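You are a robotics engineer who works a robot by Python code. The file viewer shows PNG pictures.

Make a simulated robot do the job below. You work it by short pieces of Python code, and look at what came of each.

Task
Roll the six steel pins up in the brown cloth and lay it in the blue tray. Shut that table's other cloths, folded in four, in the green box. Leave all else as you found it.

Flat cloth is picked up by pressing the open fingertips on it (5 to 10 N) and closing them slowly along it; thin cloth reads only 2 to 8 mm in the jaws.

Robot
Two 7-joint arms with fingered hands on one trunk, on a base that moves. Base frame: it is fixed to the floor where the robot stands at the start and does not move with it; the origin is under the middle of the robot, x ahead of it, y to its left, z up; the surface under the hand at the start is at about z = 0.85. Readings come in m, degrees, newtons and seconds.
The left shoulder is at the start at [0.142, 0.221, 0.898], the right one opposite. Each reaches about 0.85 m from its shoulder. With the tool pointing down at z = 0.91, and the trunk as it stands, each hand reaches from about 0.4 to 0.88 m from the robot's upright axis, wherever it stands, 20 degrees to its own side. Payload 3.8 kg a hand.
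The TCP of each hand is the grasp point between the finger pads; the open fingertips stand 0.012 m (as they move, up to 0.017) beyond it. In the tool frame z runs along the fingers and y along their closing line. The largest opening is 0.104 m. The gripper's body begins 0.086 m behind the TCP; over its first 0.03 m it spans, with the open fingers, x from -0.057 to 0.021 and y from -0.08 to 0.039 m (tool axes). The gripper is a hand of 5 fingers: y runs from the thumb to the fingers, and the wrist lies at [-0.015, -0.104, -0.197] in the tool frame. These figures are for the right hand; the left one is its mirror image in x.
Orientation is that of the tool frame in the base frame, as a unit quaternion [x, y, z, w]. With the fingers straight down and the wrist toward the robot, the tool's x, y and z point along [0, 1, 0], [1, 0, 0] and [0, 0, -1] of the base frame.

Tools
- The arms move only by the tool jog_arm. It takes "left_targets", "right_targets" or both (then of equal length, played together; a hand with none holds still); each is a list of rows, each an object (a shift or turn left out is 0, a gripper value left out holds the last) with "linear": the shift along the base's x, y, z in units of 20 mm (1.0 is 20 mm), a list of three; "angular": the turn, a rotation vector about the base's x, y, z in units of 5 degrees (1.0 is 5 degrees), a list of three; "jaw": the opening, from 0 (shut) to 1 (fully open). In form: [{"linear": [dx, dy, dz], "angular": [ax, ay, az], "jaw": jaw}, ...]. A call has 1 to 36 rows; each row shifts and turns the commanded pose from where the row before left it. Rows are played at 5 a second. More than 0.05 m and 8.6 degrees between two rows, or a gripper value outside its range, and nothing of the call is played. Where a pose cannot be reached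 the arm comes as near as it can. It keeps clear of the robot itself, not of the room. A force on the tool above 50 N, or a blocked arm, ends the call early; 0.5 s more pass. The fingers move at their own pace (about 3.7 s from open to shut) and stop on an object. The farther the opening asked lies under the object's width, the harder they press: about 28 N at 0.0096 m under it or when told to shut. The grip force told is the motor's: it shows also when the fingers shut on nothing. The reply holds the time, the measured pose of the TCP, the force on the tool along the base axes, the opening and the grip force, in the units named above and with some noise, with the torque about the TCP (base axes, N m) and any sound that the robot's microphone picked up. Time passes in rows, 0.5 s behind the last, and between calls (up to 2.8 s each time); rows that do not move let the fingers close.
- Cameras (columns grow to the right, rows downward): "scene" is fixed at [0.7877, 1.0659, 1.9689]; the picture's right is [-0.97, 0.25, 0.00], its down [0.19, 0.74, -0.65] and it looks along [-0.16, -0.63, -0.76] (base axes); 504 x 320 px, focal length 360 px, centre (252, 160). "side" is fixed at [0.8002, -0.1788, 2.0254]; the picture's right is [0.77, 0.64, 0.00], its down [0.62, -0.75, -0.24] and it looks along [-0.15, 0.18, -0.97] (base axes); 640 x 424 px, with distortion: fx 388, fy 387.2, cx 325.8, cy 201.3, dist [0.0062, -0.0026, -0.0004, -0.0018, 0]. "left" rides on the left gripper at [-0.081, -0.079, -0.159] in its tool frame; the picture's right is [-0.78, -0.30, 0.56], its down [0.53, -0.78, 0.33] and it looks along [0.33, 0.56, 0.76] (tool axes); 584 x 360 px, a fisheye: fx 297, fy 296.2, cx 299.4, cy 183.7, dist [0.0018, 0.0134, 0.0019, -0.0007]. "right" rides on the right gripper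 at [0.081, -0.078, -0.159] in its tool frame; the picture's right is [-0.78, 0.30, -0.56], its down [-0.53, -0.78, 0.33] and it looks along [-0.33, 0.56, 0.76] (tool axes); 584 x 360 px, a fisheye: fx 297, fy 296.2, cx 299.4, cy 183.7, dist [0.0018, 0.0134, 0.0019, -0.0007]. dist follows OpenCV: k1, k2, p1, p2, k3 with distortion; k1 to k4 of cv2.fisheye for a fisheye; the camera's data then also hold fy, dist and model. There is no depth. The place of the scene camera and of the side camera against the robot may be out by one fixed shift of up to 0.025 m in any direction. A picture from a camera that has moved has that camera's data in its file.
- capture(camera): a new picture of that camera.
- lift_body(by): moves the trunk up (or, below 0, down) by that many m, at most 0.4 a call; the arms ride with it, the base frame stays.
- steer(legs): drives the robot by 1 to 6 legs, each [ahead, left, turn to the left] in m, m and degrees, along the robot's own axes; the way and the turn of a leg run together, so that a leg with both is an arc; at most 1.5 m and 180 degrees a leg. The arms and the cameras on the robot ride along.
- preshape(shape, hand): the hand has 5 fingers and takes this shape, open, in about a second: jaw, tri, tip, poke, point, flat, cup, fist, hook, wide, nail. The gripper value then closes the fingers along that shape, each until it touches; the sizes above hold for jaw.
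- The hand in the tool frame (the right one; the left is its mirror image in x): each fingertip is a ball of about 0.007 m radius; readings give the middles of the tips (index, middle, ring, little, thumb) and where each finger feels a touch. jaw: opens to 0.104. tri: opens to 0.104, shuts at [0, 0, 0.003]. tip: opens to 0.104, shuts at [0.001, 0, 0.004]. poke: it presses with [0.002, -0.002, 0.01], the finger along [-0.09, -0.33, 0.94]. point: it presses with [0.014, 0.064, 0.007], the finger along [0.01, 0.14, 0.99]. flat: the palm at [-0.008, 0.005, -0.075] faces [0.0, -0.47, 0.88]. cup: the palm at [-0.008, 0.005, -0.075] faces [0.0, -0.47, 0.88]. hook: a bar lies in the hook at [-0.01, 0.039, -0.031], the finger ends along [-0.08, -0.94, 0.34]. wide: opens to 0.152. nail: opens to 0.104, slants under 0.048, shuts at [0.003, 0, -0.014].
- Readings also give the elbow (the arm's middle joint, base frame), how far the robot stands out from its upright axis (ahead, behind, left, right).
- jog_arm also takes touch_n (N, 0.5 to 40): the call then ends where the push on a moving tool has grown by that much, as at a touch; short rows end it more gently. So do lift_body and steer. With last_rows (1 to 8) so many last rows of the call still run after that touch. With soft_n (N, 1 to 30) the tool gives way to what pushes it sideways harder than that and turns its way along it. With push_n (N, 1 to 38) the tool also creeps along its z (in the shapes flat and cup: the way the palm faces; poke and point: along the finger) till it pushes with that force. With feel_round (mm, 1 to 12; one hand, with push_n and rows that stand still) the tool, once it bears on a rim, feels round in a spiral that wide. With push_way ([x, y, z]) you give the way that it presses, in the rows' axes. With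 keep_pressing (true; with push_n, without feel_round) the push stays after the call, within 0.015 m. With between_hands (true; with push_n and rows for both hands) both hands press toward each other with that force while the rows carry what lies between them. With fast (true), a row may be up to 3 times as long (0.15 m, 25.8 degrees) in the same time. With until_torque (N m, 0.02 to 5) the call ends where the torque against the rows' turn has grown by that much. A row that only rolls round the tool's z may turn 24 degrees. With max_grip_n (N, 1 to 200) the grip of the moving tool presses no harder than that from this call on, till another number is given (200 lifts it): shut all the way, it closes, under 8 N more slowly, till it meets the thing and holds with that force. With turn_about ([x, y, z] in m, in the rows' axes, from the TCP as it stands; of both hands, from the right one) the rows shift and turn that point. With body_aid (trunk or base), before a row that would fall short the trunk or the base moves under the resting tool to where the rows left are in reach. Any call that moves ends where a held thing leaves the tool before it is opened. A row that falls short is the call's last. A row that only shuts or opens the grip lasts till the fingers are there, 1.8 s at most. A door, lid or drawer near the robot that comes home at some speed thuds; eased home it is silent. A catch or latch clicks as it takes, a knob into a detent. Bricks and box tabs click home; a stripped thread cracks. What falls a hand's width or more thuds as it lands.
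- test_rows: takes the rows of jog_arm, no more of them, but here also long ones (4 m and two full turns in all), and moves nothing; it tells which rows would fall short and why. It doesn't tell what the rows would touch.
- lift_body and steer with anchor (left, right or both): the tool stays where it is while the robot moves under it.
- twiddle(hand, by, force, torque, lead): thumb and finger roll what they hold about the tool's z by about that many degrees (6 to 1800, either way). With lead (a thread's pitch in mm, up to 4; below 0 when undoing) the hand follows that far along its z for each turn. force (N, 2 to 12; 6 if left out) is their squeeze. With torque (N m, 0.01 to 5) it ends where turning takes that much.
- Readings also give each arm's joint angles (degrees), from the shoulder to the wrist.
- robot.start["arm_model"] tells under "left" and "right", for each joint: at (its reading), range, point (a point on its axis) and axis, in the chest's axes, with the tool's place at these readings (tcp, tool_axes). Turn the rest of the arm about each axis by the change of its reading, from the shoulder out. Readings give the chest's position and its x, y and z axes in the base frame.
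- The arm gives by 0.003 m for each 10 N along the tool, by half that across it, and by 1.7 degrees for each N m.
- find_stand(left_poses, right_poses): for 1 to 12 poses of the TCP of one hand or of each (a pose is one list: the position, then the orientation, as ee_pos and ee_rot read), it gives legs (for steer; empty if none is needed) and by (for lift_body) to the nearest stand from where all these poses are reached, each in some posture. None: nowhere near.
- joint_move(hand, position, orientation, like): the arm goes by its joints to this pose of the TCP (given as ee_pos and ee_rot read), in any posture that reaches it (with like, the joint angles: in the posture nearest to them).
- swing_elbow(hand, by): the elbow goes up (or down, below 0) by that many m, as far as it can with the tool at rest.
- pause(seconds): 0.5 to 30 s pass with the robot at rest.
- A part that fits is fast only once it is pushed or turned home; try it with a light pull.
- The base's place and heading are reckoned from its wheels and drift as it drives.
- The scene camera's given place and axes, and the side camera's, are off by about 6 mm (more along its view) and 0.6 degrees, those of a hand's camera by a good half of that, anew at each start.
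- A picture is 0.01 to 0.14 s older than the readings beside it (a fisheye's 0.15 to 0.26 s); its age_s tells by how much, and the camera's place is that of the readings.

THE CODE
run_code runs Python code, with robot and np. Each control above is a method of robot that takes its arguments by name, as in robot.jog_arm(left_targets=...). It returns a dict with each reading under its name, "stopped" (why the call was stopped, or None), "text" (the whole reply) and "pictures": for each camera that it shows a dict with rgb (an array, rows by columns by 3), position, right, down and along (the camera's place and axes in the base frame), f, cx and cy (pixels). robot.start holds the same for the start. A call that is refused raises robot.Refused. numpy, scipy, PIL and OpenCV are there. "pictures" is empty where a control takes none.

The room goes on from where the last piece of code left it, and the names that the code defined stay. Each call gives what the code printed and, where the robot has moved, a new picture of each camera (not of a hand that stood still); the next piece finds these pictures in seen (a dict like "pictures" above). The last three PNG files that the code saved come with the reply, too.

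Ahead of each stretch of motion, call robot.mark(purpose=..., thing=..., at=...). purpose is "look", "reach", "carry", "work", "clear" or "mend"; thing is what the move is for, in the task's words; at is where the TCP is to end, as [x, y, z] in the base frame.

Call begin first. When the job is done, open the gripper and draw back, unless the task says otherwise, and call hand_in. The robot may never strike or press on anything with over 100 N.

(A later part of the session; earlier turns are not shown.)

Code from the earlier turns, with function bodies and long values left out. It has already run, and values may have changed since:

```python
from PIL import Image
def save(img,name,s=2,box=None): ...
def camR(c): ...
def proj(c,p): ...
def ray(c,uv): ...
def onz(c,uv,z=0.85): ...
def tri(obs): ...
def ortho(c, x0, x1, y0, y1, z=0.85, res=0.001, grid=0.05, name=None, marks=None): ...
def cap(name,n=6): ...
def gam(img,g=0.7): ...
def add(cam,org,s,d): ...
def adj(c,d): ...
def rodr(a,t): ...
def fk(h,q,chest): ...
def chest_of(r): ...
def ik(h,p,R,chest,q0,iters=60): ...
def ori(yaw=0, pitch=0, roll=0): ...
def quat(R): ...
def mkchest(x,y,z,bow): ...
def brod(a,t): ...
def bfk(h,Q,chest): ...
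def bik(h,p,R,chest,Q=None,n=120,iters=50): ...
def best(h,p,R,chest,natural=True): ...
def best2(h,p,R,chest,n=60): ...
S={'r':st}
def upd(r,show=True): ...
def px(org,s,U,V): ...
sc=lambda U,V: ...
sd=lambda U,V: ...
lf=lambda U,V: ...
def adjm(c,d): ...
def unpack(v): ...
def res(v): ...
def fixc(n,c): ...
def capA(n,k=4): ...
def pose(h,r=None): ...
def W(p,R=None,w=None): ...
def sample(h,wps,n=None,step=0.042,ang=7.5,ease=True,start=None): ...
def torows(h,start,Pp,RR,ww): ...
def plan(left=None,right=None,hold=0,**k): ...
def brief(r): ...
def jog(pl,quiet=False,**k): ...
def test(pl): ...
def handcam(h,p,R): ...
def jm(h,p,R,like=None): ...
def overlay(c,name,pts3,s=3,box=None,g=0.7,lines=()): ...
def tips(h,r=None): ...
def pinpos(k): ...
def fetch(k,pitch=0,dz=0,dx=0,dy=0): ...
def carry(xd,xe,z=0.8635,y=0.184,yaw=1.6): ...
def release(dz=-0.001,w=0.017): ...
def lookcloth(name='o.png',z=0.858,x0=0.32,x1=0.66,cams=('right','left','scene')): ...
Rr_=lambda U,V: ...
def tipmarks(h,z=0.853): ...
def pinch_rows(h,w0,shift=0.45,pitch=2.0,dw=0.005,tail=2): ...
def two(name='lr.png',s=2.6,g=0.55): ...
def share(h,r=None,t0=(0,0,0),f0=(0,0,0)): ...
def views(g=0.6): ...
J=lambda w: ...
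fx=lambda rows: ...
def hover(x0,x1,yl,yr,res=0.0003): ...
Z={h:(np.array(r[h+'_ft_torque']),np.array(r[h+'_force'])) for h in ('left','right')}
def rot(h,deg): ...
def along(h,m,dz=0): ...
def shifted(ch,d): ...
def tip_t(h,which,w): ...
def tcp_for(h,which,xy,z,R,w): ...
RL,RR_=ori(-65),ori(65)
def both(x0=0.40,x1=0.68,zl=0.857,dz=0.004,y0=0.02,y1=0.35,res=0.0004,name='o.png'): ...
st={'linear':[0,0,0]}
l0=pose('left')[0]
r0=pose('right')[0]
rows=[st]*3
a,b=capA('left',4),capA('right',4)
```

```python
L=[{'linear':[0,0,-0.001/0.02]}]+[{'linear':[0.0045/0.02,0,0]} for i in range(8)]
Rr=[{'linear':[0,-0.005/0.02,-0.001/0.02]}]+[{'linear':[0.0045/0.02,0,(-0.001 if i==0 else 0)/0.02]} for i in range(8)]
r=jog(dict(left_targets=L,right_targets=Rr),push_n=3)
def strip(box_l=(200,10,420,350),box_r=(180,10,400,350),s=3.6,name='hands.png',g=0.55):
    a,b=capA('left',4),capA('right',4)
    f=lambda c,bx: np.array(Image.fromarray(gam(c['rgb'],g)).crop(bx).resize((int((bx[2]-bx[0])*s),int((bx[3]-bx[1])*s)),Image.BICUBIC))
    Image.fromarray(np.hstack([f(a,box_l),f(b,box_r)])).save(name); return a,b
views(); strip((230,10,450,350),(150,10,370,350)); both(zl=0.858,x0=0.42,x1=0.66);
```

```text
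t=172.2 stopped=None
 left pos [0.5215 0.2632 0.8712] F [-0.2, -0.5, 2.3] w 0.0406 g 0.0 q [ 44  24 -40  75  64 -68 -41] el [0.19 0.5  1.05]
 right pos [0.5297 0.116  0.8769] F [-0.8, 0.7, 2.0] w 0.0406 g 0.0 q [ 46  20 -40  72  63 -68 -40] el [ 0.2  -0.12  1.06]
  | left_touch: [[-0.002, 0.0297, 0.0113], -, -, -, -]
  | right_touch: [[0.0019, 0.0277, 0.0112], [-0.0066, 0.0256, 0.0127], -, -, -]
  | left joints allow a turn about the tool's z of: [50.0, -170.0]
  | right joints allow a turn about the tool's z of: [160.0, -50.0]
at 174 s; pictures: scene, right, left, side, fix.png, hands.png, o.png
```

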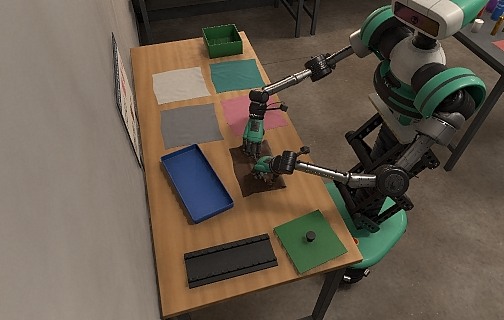

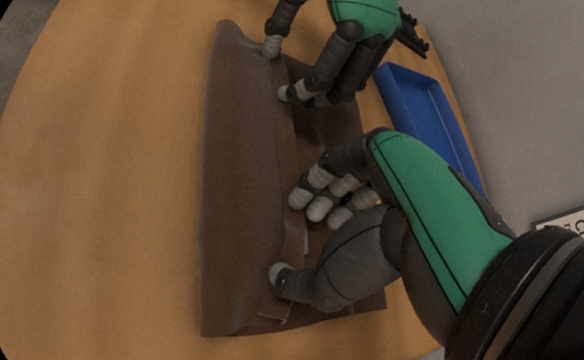

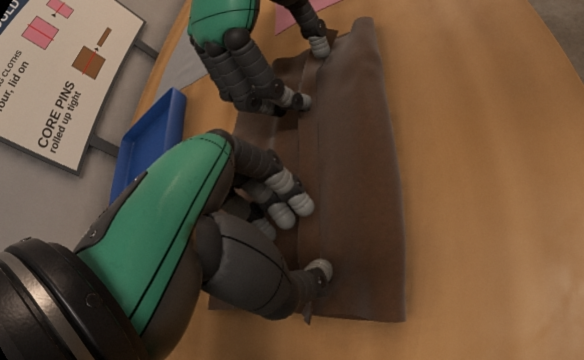

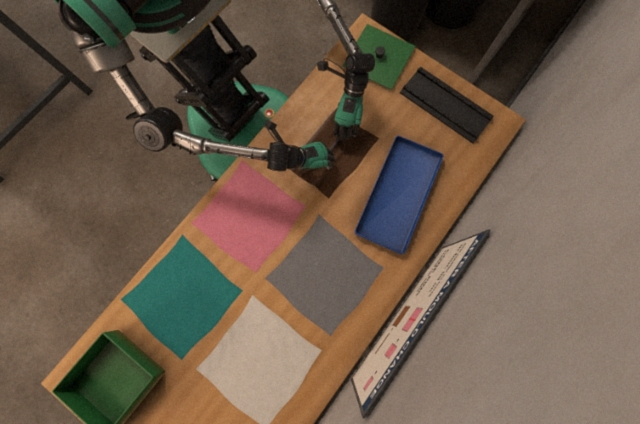

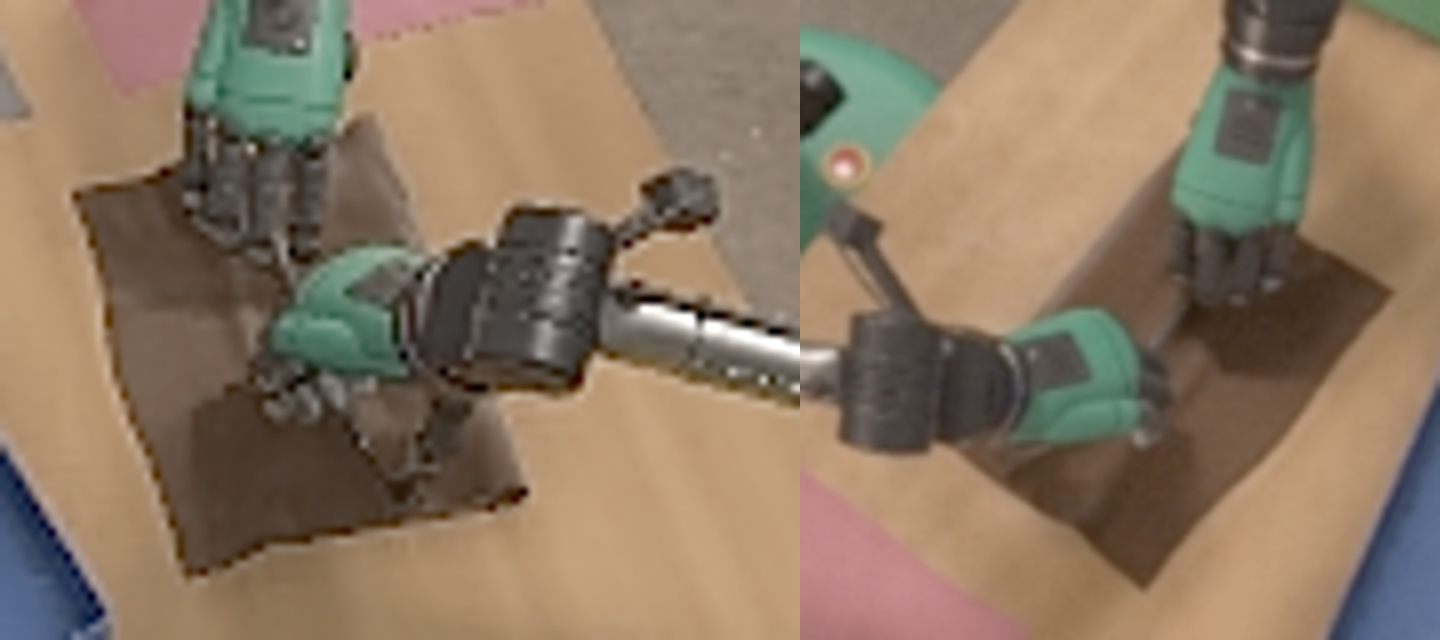

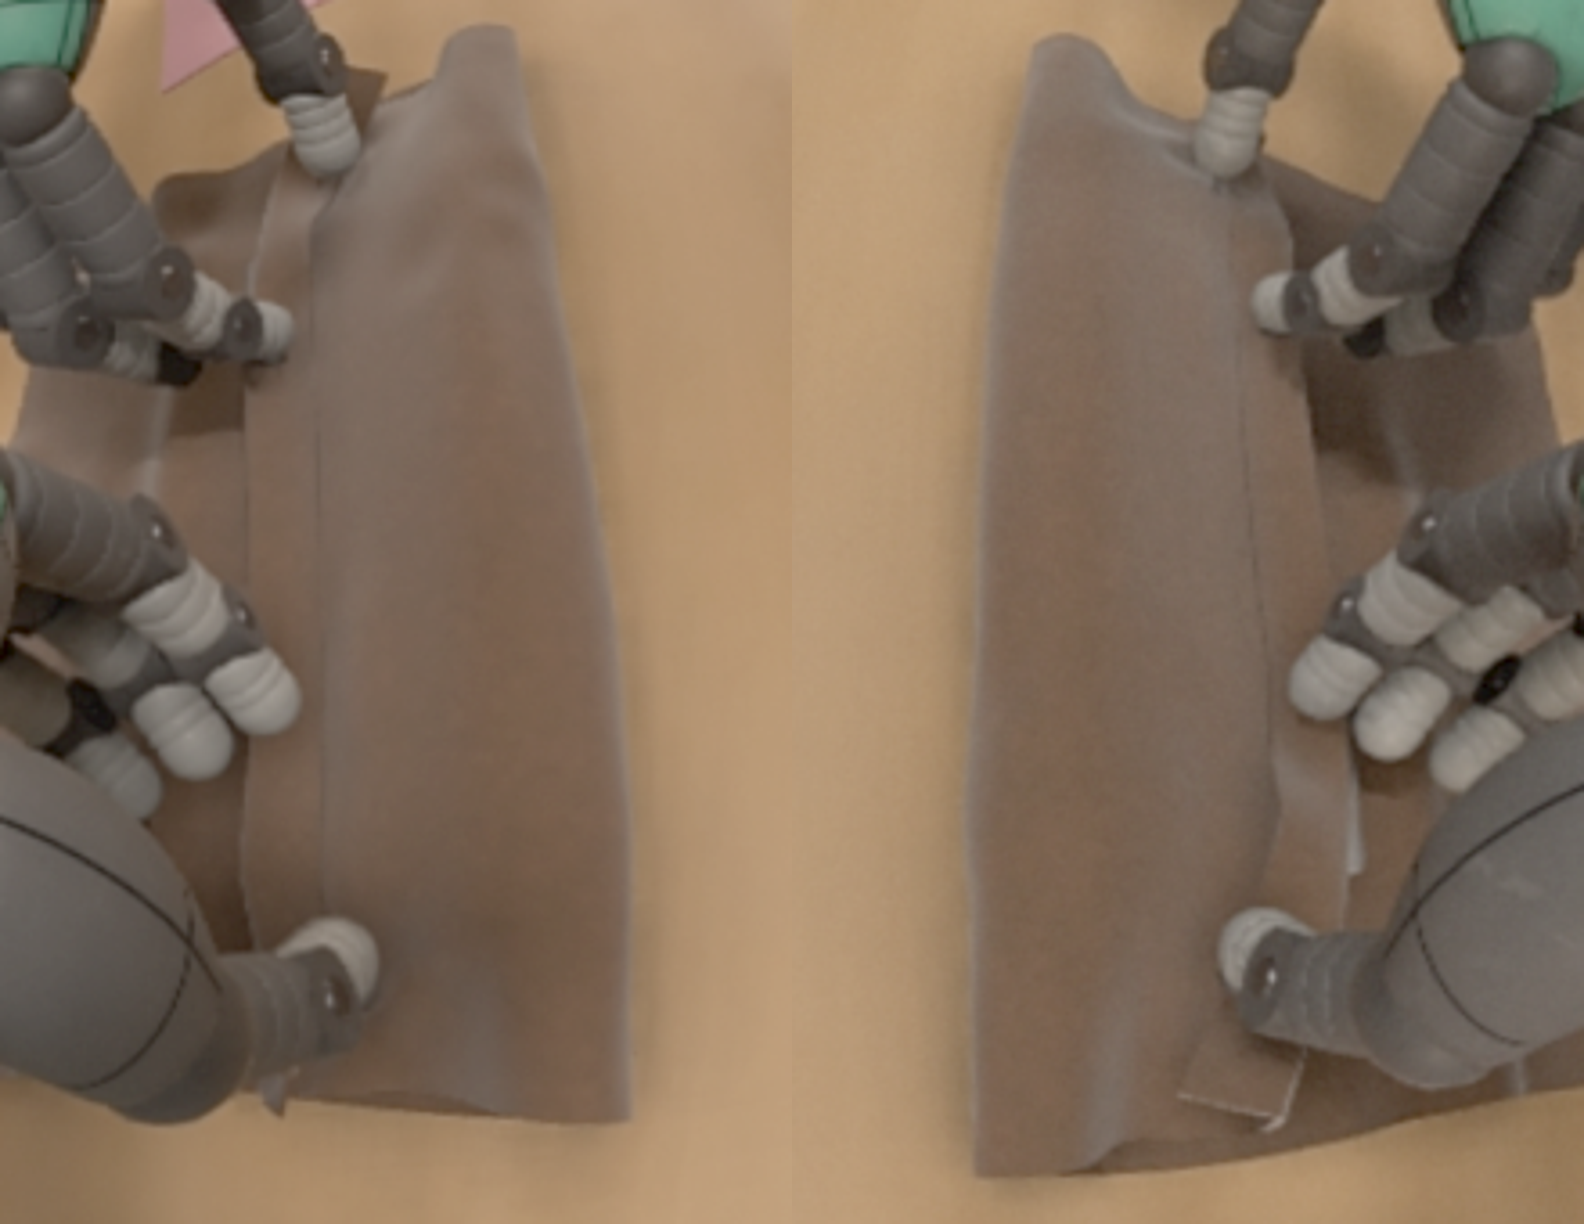

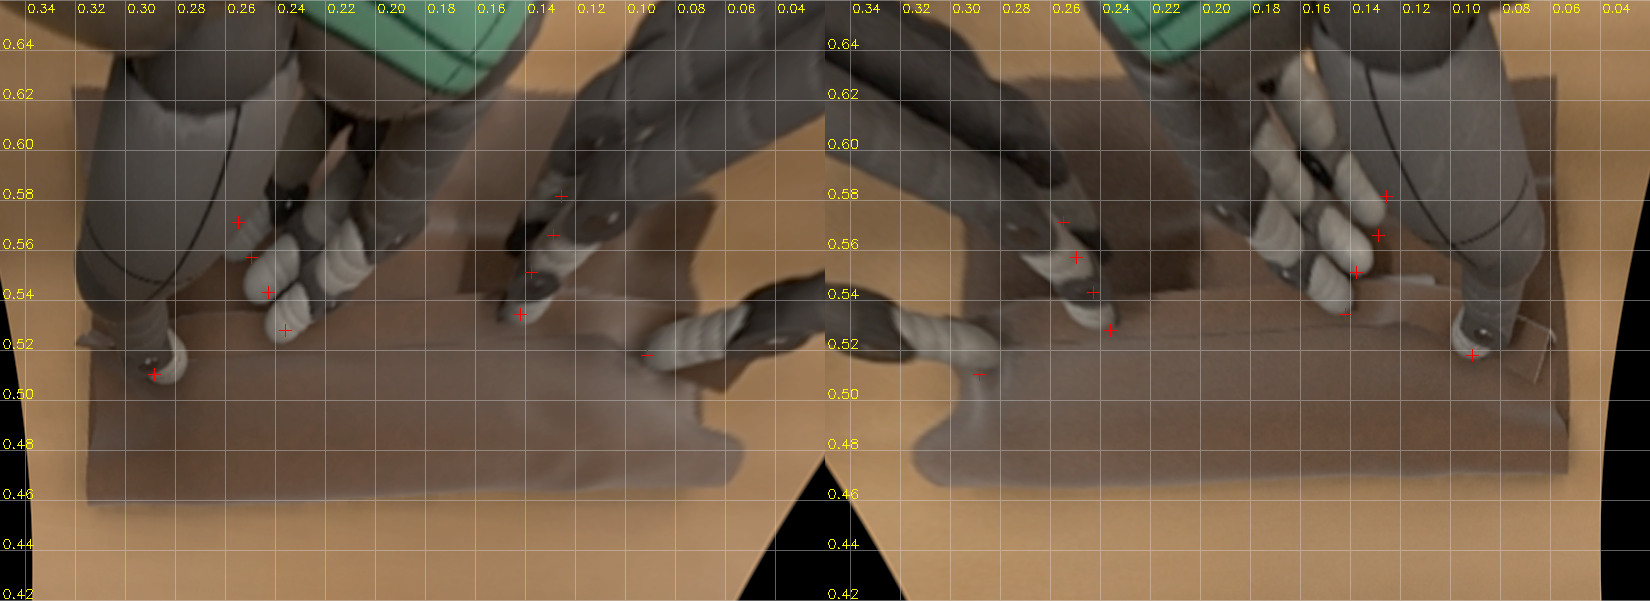

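```python
l0=pose('left')[0]; r0=pose('right')[0]
RL2,RR2=ori(-65,2),ori(65,2)
hL=np.array([0.606,0.279,0.873]); hR=np.array([0.613,0.091,0.878])
robot.mark(purpose='reach',thing='brown cloth',at=[0.606,0.279,0.861])
pl=plan(left=[W(l0+[0.002,0,0.014],RL,0.04),W([0.575,0.275,0.888]),W(hL,RL2)],right=[W(r0+[0.002,0,0.014],RR_,0.04),W([0.582,0.097,0.893]),W(hR,RR2)],step=0.03)
r=jog(pl)
views(); strip((150,0,450,360),(140,0,440,360),s=2.8); both(zl=0.851,x0=0.44,x1=0.68);
```

```text
t=175.3 stopped=None
 left pos [0.607  0.2801 0.8722] F [0.0, -0.3, 0.5] w 0.0389 g 0.0 q [ 60  11 -37  38  69 -65 -61] el [0.25 0.44 1.11]
 right pos [0.613  0.091  0.8772] F [-0.1, 0.4, -0.1] w 0.0405 g 0.1 q [ 63   8 -36  32  69 -65 -63] el [ 0.26 -0.06  1.12]
  | left joints allow a turn about the tool's z of: [10.0, -130.0]
  | right joints allow a turn about the tool's z of: [130.0, 0.0]
at 175 s; pictures: scene, right, left, side, fix.png, hands.png, o.png
```

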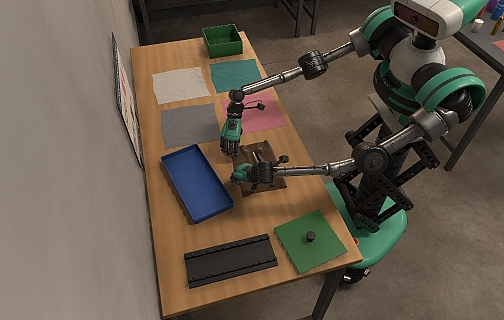

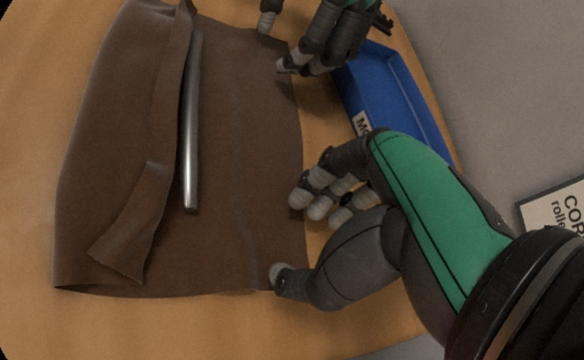

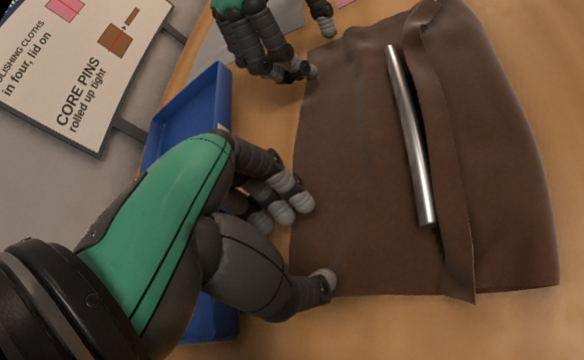

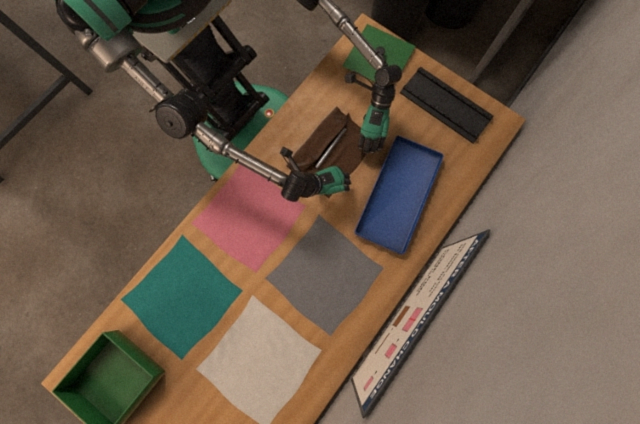

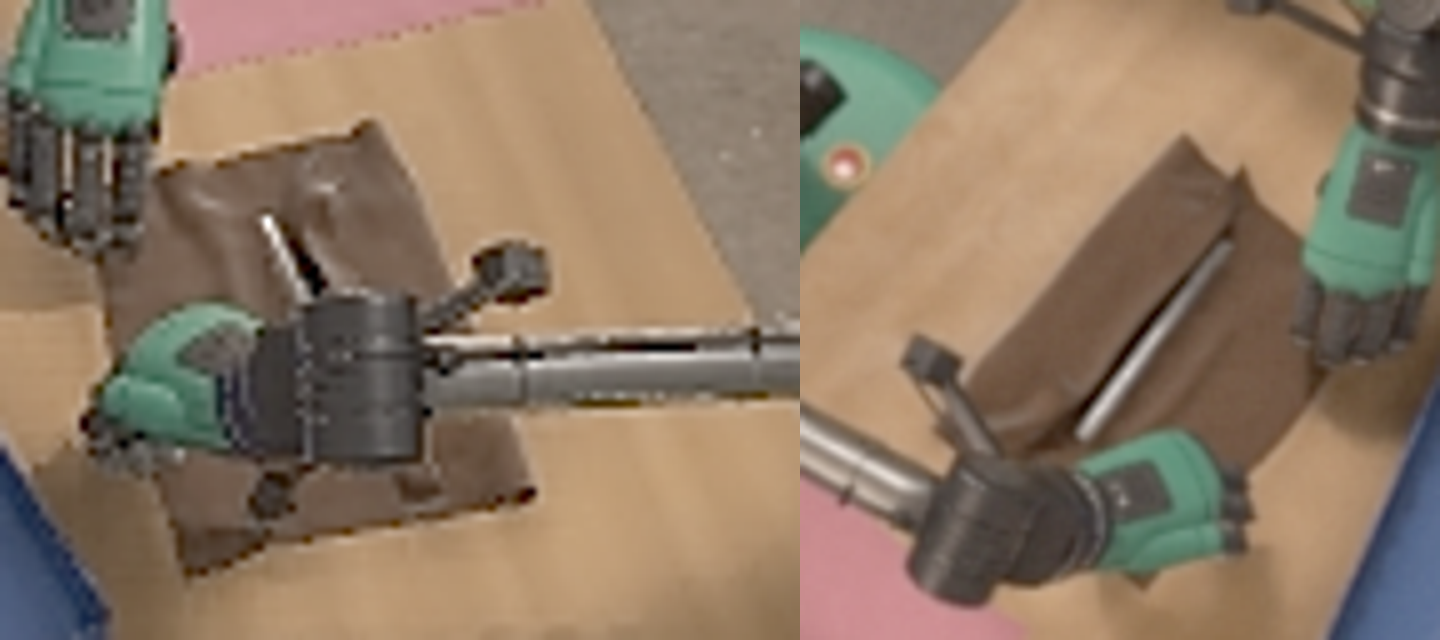

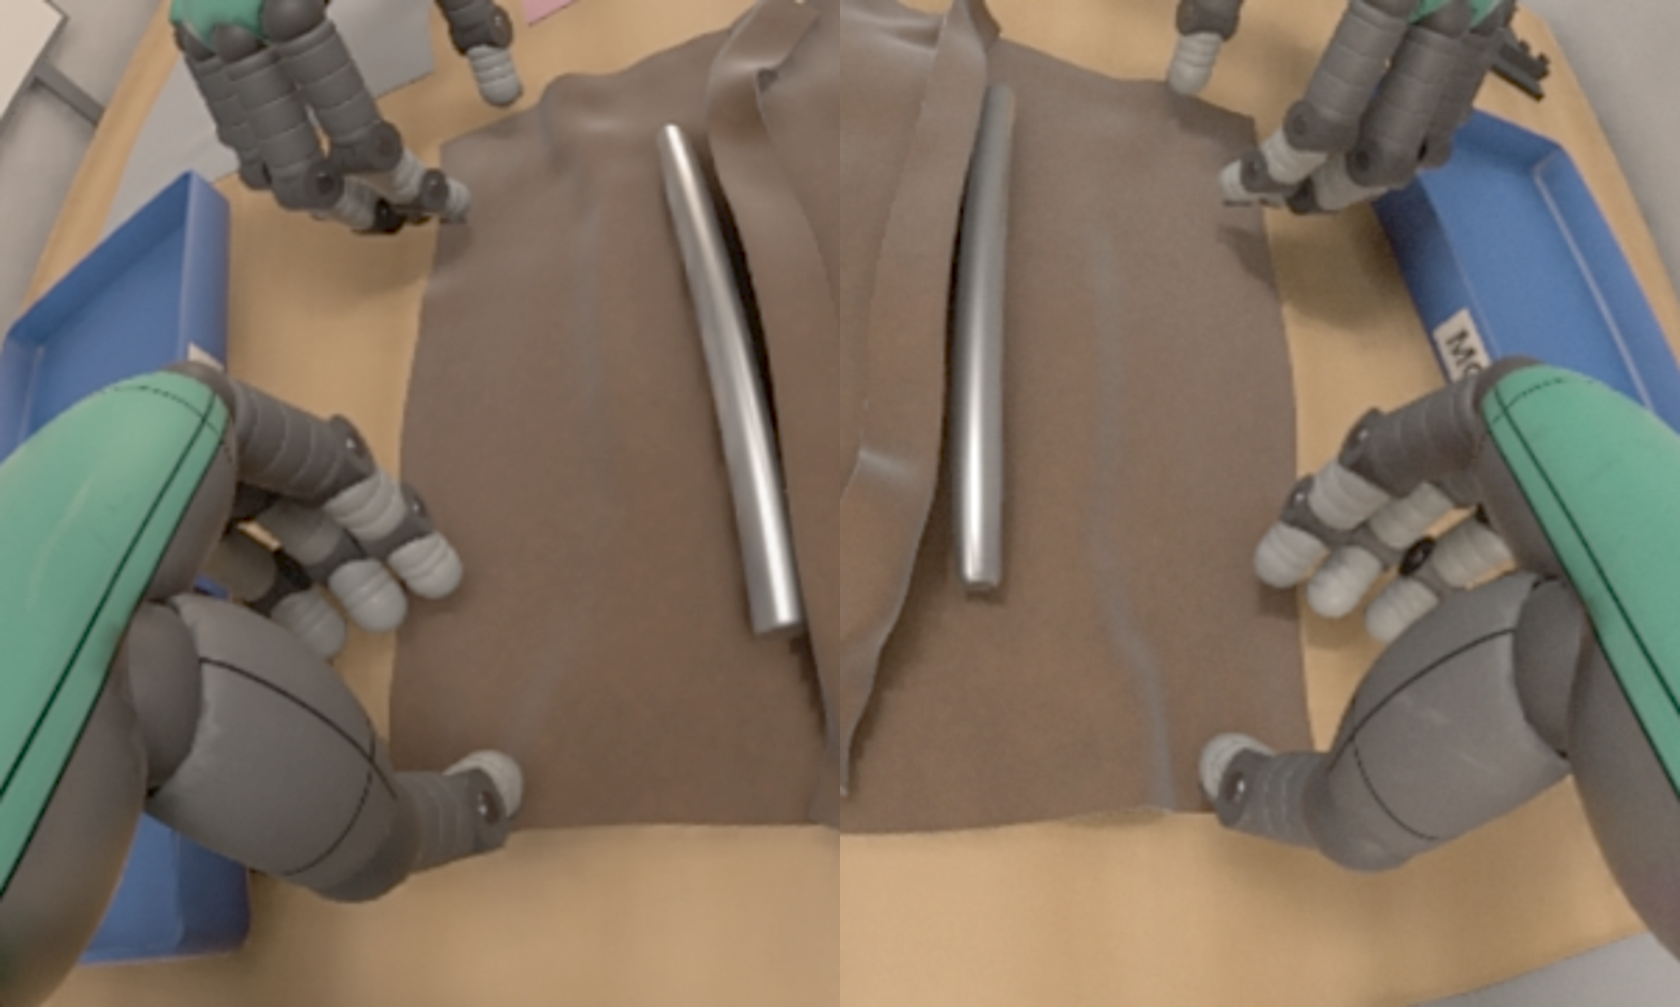

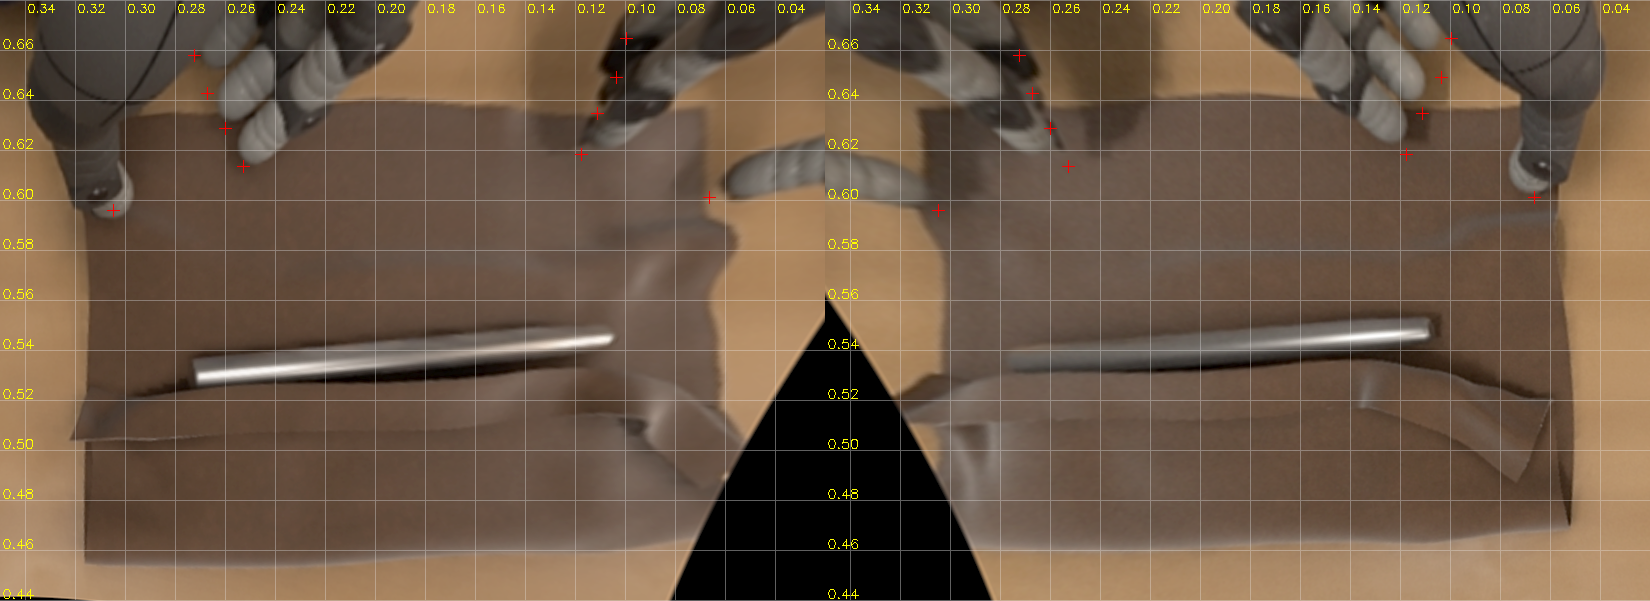

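```python
Z['left']=(np.array(S['r']['left_ft_torque']),np.array(S['r']['left_force'])); Z['right']=(np.array(S['r']['right_ft_torque']),np.array(S['r']['right_force']))
RL1,RR1=ori(-65,1),ori(65,1)
r=jog(plan(left=[W([0.606,0.281,0.8625],RL1)],right=[W([0.610,0.090,0.8665],RR1)],n=2))
r=jog(dict(left_targets=[st]*3,right_targets=[st]*3),push_n=9)
for h in ('left','right'): share(h,t0=Z[h][0],f0=Z[h][1])
strip((220,130,400,340),(190,130,370,340),s=4.5);
```

```text
t=176.2 stopped=None
 left pos [0.6058 0.2807 0.862 ] F [0.4, -0.1, 0.9] w 0.0389 g 0.1 q [ 60  10 -37  36  69 -64 -62] el [0.25 0.44 1.11]
 right pos [0.6103 0.0893 0.8667] F [0.1, 0.1, 0.4] w 0.0405 g 0.1 q [ 62   8 -37  32  68 -64 -62] el [ 0.26 -0.06  1.12]
  | left joints allow a turn about the tool's z of: [0.0, -130.0]
  | right joints allow a turn about the tool's z of: [120.0, 0.0]
t=177.2 stopped=None
 left pos [0.6058 0.2806 0.8606] F [0.1, 0.6, 8.4] w 0.0404 g 0.0 q [ 60  10 -37  34  69 -64 -62] el [0.25 0.43 1.11]
 right pos [0.6103 0.0897 0.8659] F [-0.3, -0.1, 9.0] w 0.0391 g 0.0 q [ 62   7 -37  30  68 -64 -63] el [ 0.26 -0.06  1.12]
  | left_mean force: [0.34, 0.48, 5.87]
  | right_mean force: [0.03, -0.03, 6.22]
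  | left joints allow a turn about the tool's z of: [0.0, -130.0]
  | right joints allow a turn about the tool's z of: [120.0, 0.0]
left F [0.3 0.8 5.4] centre of push x -0.0071 y -0.0244 thumb share 0.95 tips z [ 0.0035  0.0038 -0.0002  0.0028] y [ 0.0275  0.0274 -0.0274]
right F [ 0.1 -0.4  6.3] centre of push x 0.0066 y -0.0243 thumb share 0.95 tips z [0.0044 0.004  0.0002 0.0022] y [ 0.026   0.0274 -0.0273]
at 177 s; pictures: scene, right, left, side, hands.png
```

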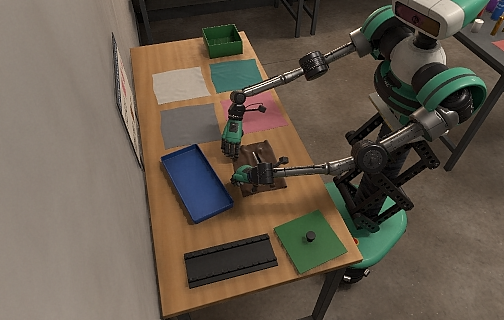

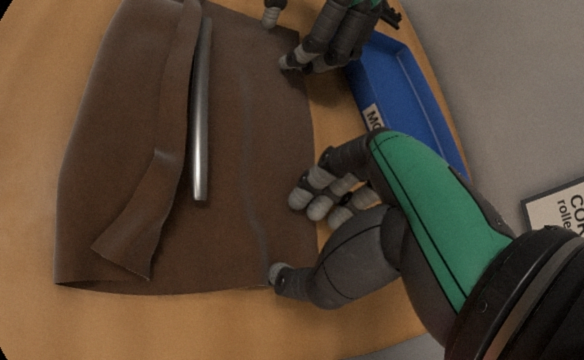

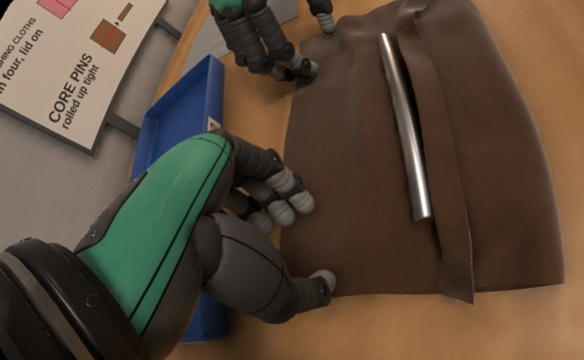

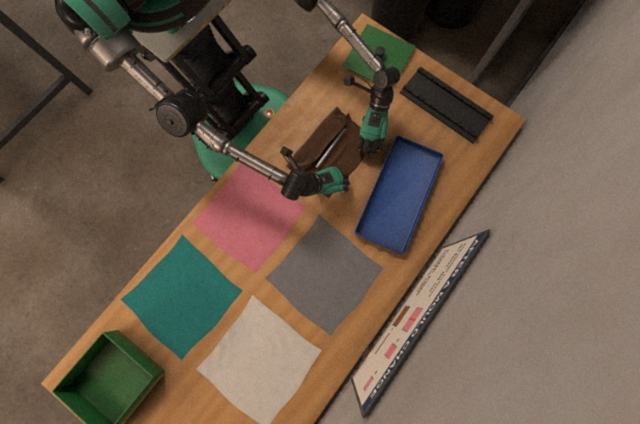

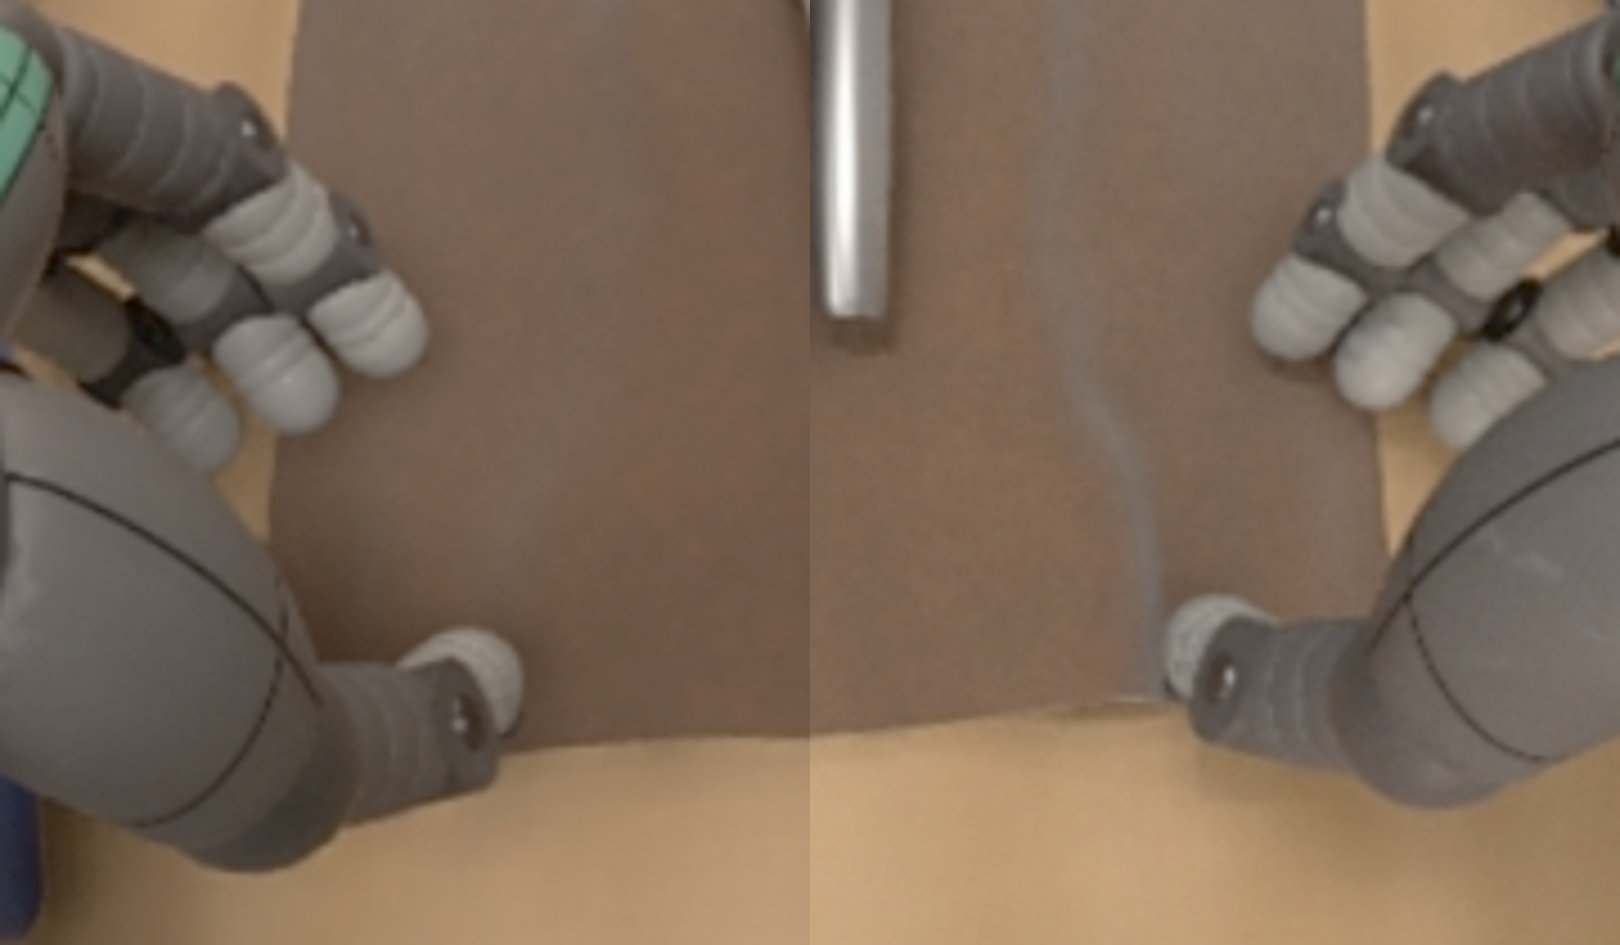

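```python
robot.mark(purpose='work',thing='brown cloth',at=[0.614,0.263,0.861])
def prow(h,w0,w1,shift=0.45,pitch=0,dw=0.004):
    n=int(round((w0-w1)/dw)); rows=[{'linear':along(h,shift*(w0-w1)/n),'jaw':max(0,J(w0-(w0-w1)*(i+1)/n))} for i in range(n)]
    if pitch: rows[0]['angular']=rot(h,pitch)
    return rows
r=jog(dict(left_targets=prow('left',0.04,0.016,pitch=-0.8),right_targets=prow('right',0.04,0.016,pitch=-0.8)),push_n=9,max_grip_n=12)
for h in ('left','right'): share(h,t0=Z[h][0],f0=Z[h][1])
strip((220,20,420,340),(170,20,370,340),s=4);
```

```text
t=179.2 stopped=None
 left pos [0.611  0.2696 0.8588] F [0.7, -1.9, 9.1] w 0.0137 g 2.6 q [ 63   7 -37  28  69 -62 -65] el [0.26 0.42 1.12]
 right pos [0.6154 0.1017 0.8639] F [0.7, 2.4, 9.1] w 0.0150 g 3.9 q [ 66   3 -36  21  68 -62 -67] el [ 0.27 -0.04  1.14]
  | right_touch: [[0.01, 0.01, 0.0115], -, -, -, -]
  | left joints allow a turn about the tool's z of: [0.0, -120.0]
  | right joints allow a turn about the tool's z of: [120.0, 0.0]
left F [ 0.7 -1.6  8.6] centre of push x -0.0010 y 0.0023 thumb share 0.50 tips z [ 0.0018  0.0017  0.0002 -0.0007] y [ 0.0095  0.0121 -0.006 ]
right F [0.8 2.  9.2] centre of push x 0.0054 y 0.0116 thumb share -0.03 tips z [0.0025 0.0023 0.0002 0.0002] y [ 0.0099  0.0125 -0.0046]
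at 179 s; pictures: scene, right, left, side, hands.png
```

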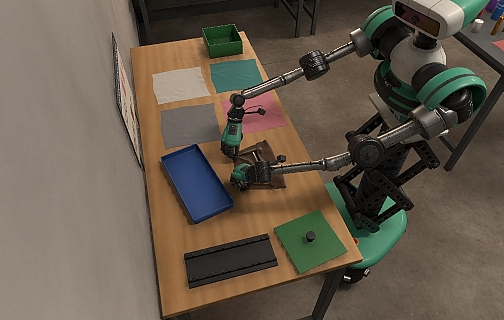

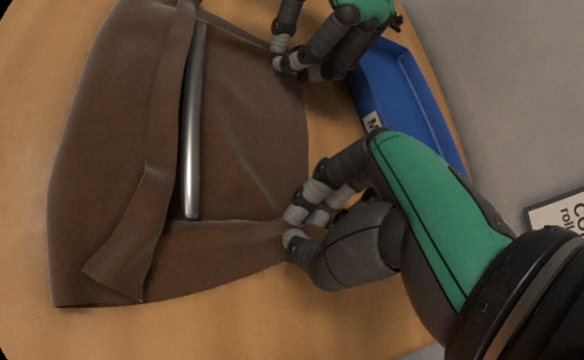

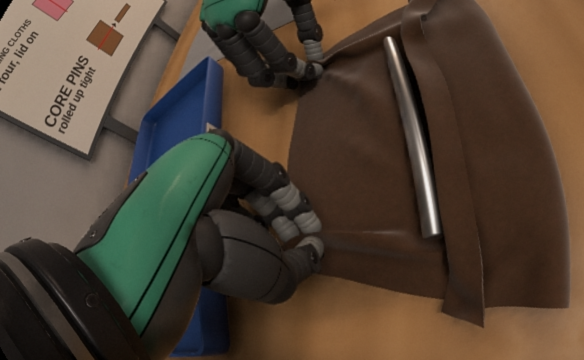

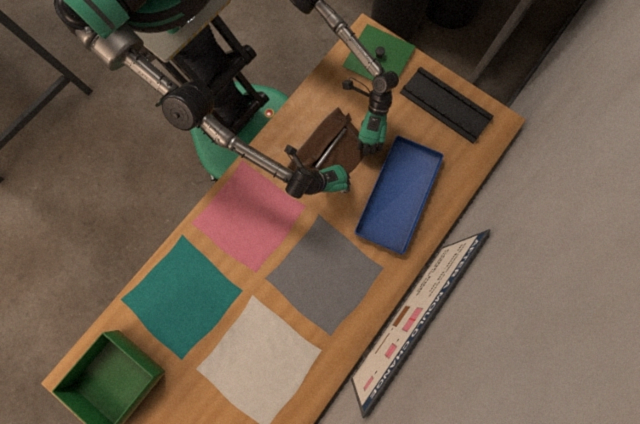

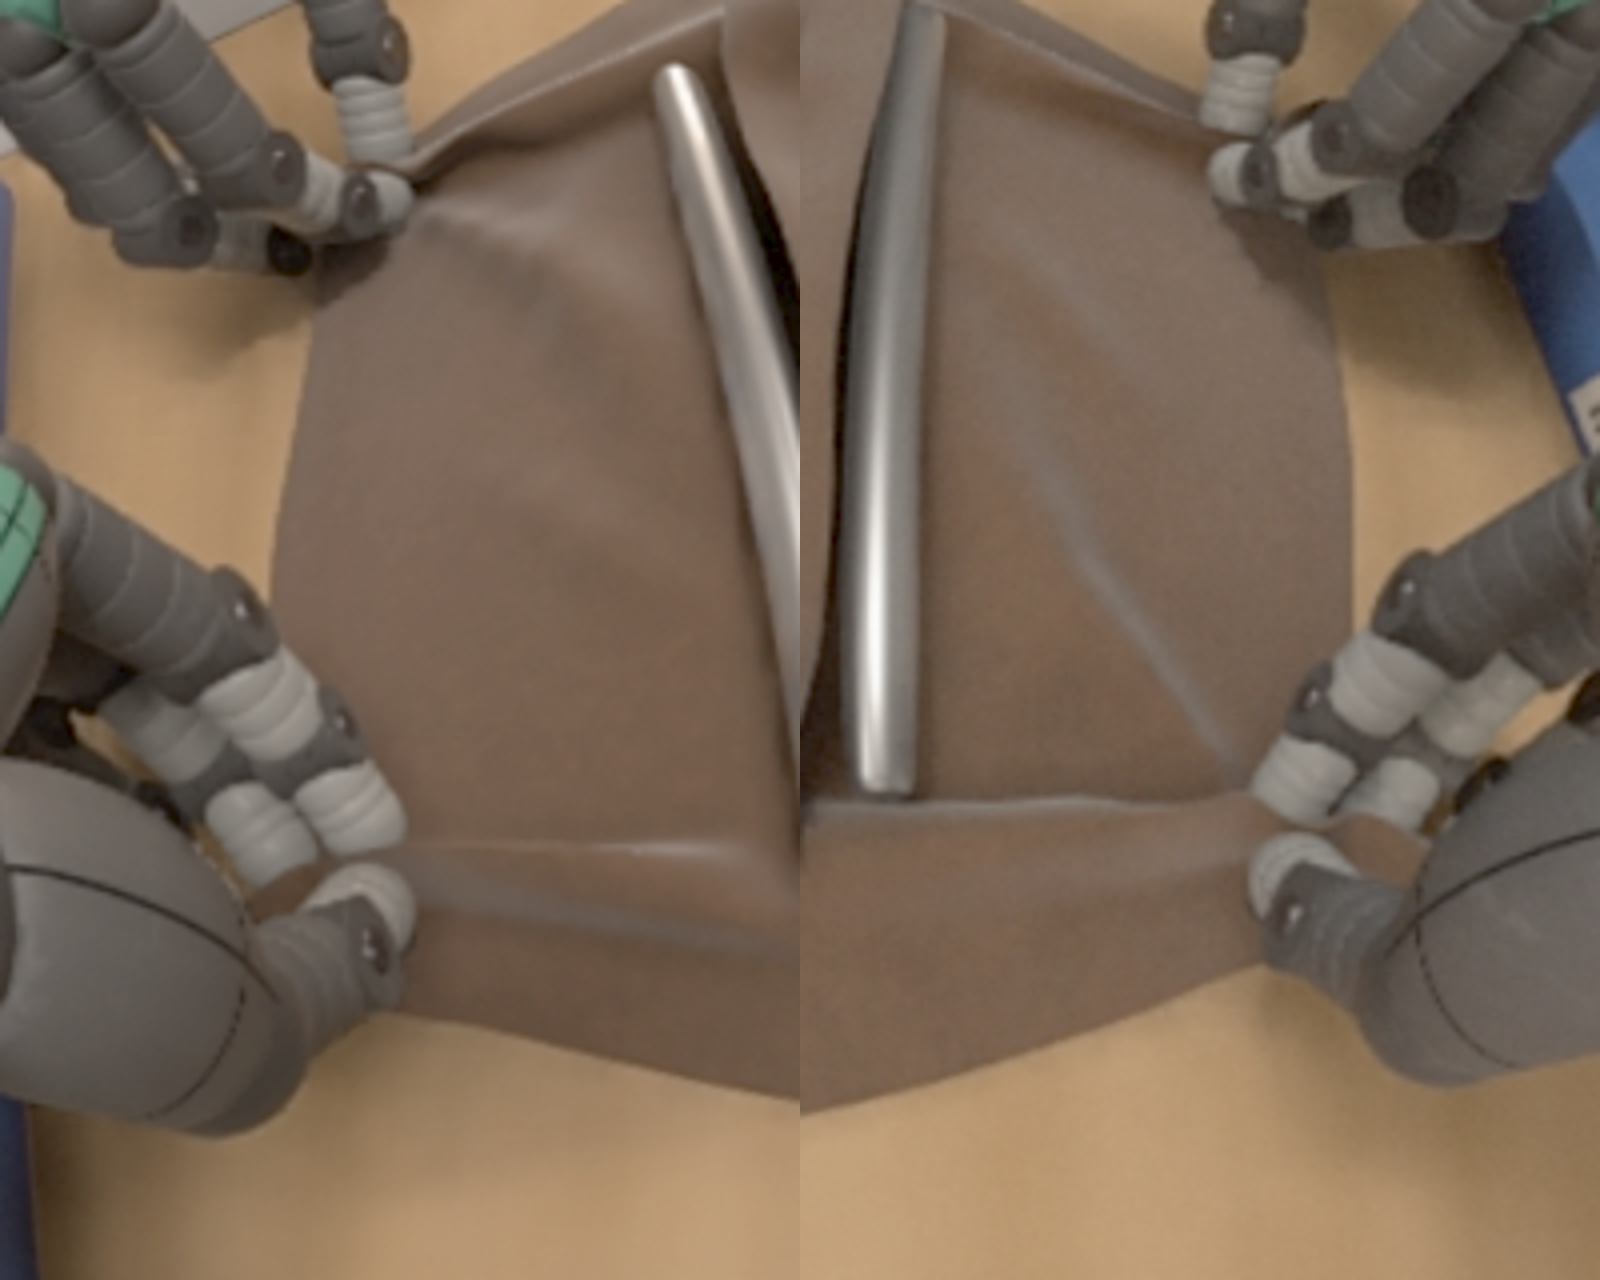

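```python
rows=[{'linear':[0,0,0],'jaw':J(0.008)},{'linear':[0,0,0],'jaw':0.0},{'linear':[0,0,0],'jaw':0.0}]
r=jog(dict(left_targets=rows,right_targets=rows),push_n=5,max_grip_n=12)
print(r['left_fingertips'],r['right_fingertips'])
strip((220,20,420,340),(170,20,370,340),s=4);
```

```text
t=180.9 stopped=None
 left pos [0.6109 0.2696 0.859 ] F [0.6, -2.0, 5.6] w 0.0089 g 12.3 q [ 62   7 -37  29  69 -63 -64] el [0.26 0.42 1.12]
 right pos [0.6156 0.1012 0.8648] F [0.9, 2.7, 5.5] w 0.0092 g 11.6 q [ 66   4 -37  23  68 -62 -66] el [ 0.26 -0.04  1.13]
  | left_mean force: [0.75, -2.14, 5.43]
  | right_mean force: [0.32, 2.87, 5.81]
  | left joints allow a turn about the tool's z of: [0.0, -120.0]
  | right joints allow a turn about the tool's z of: [120.0, 0.0]
[[-0.0061, 0.0091, 0.0028], [0.0114, 0.009, 0.003], [0.0271, 0.007, 0.0], [0.0422, 0.0077, -0.0124], [-0.0011, -0.0053, 0.0009]] [[0.0061, 0.0094, 0.0026], [-0.0115, 0.0102, 0.0023], [-0.0267, 0.0071, -0.0002], [-0.0427, 0.0085, -0.0119], [0.0008, -0.0032, -0.0008]]
at 181 s; pictures: scene, right, left, side, hands.png
```

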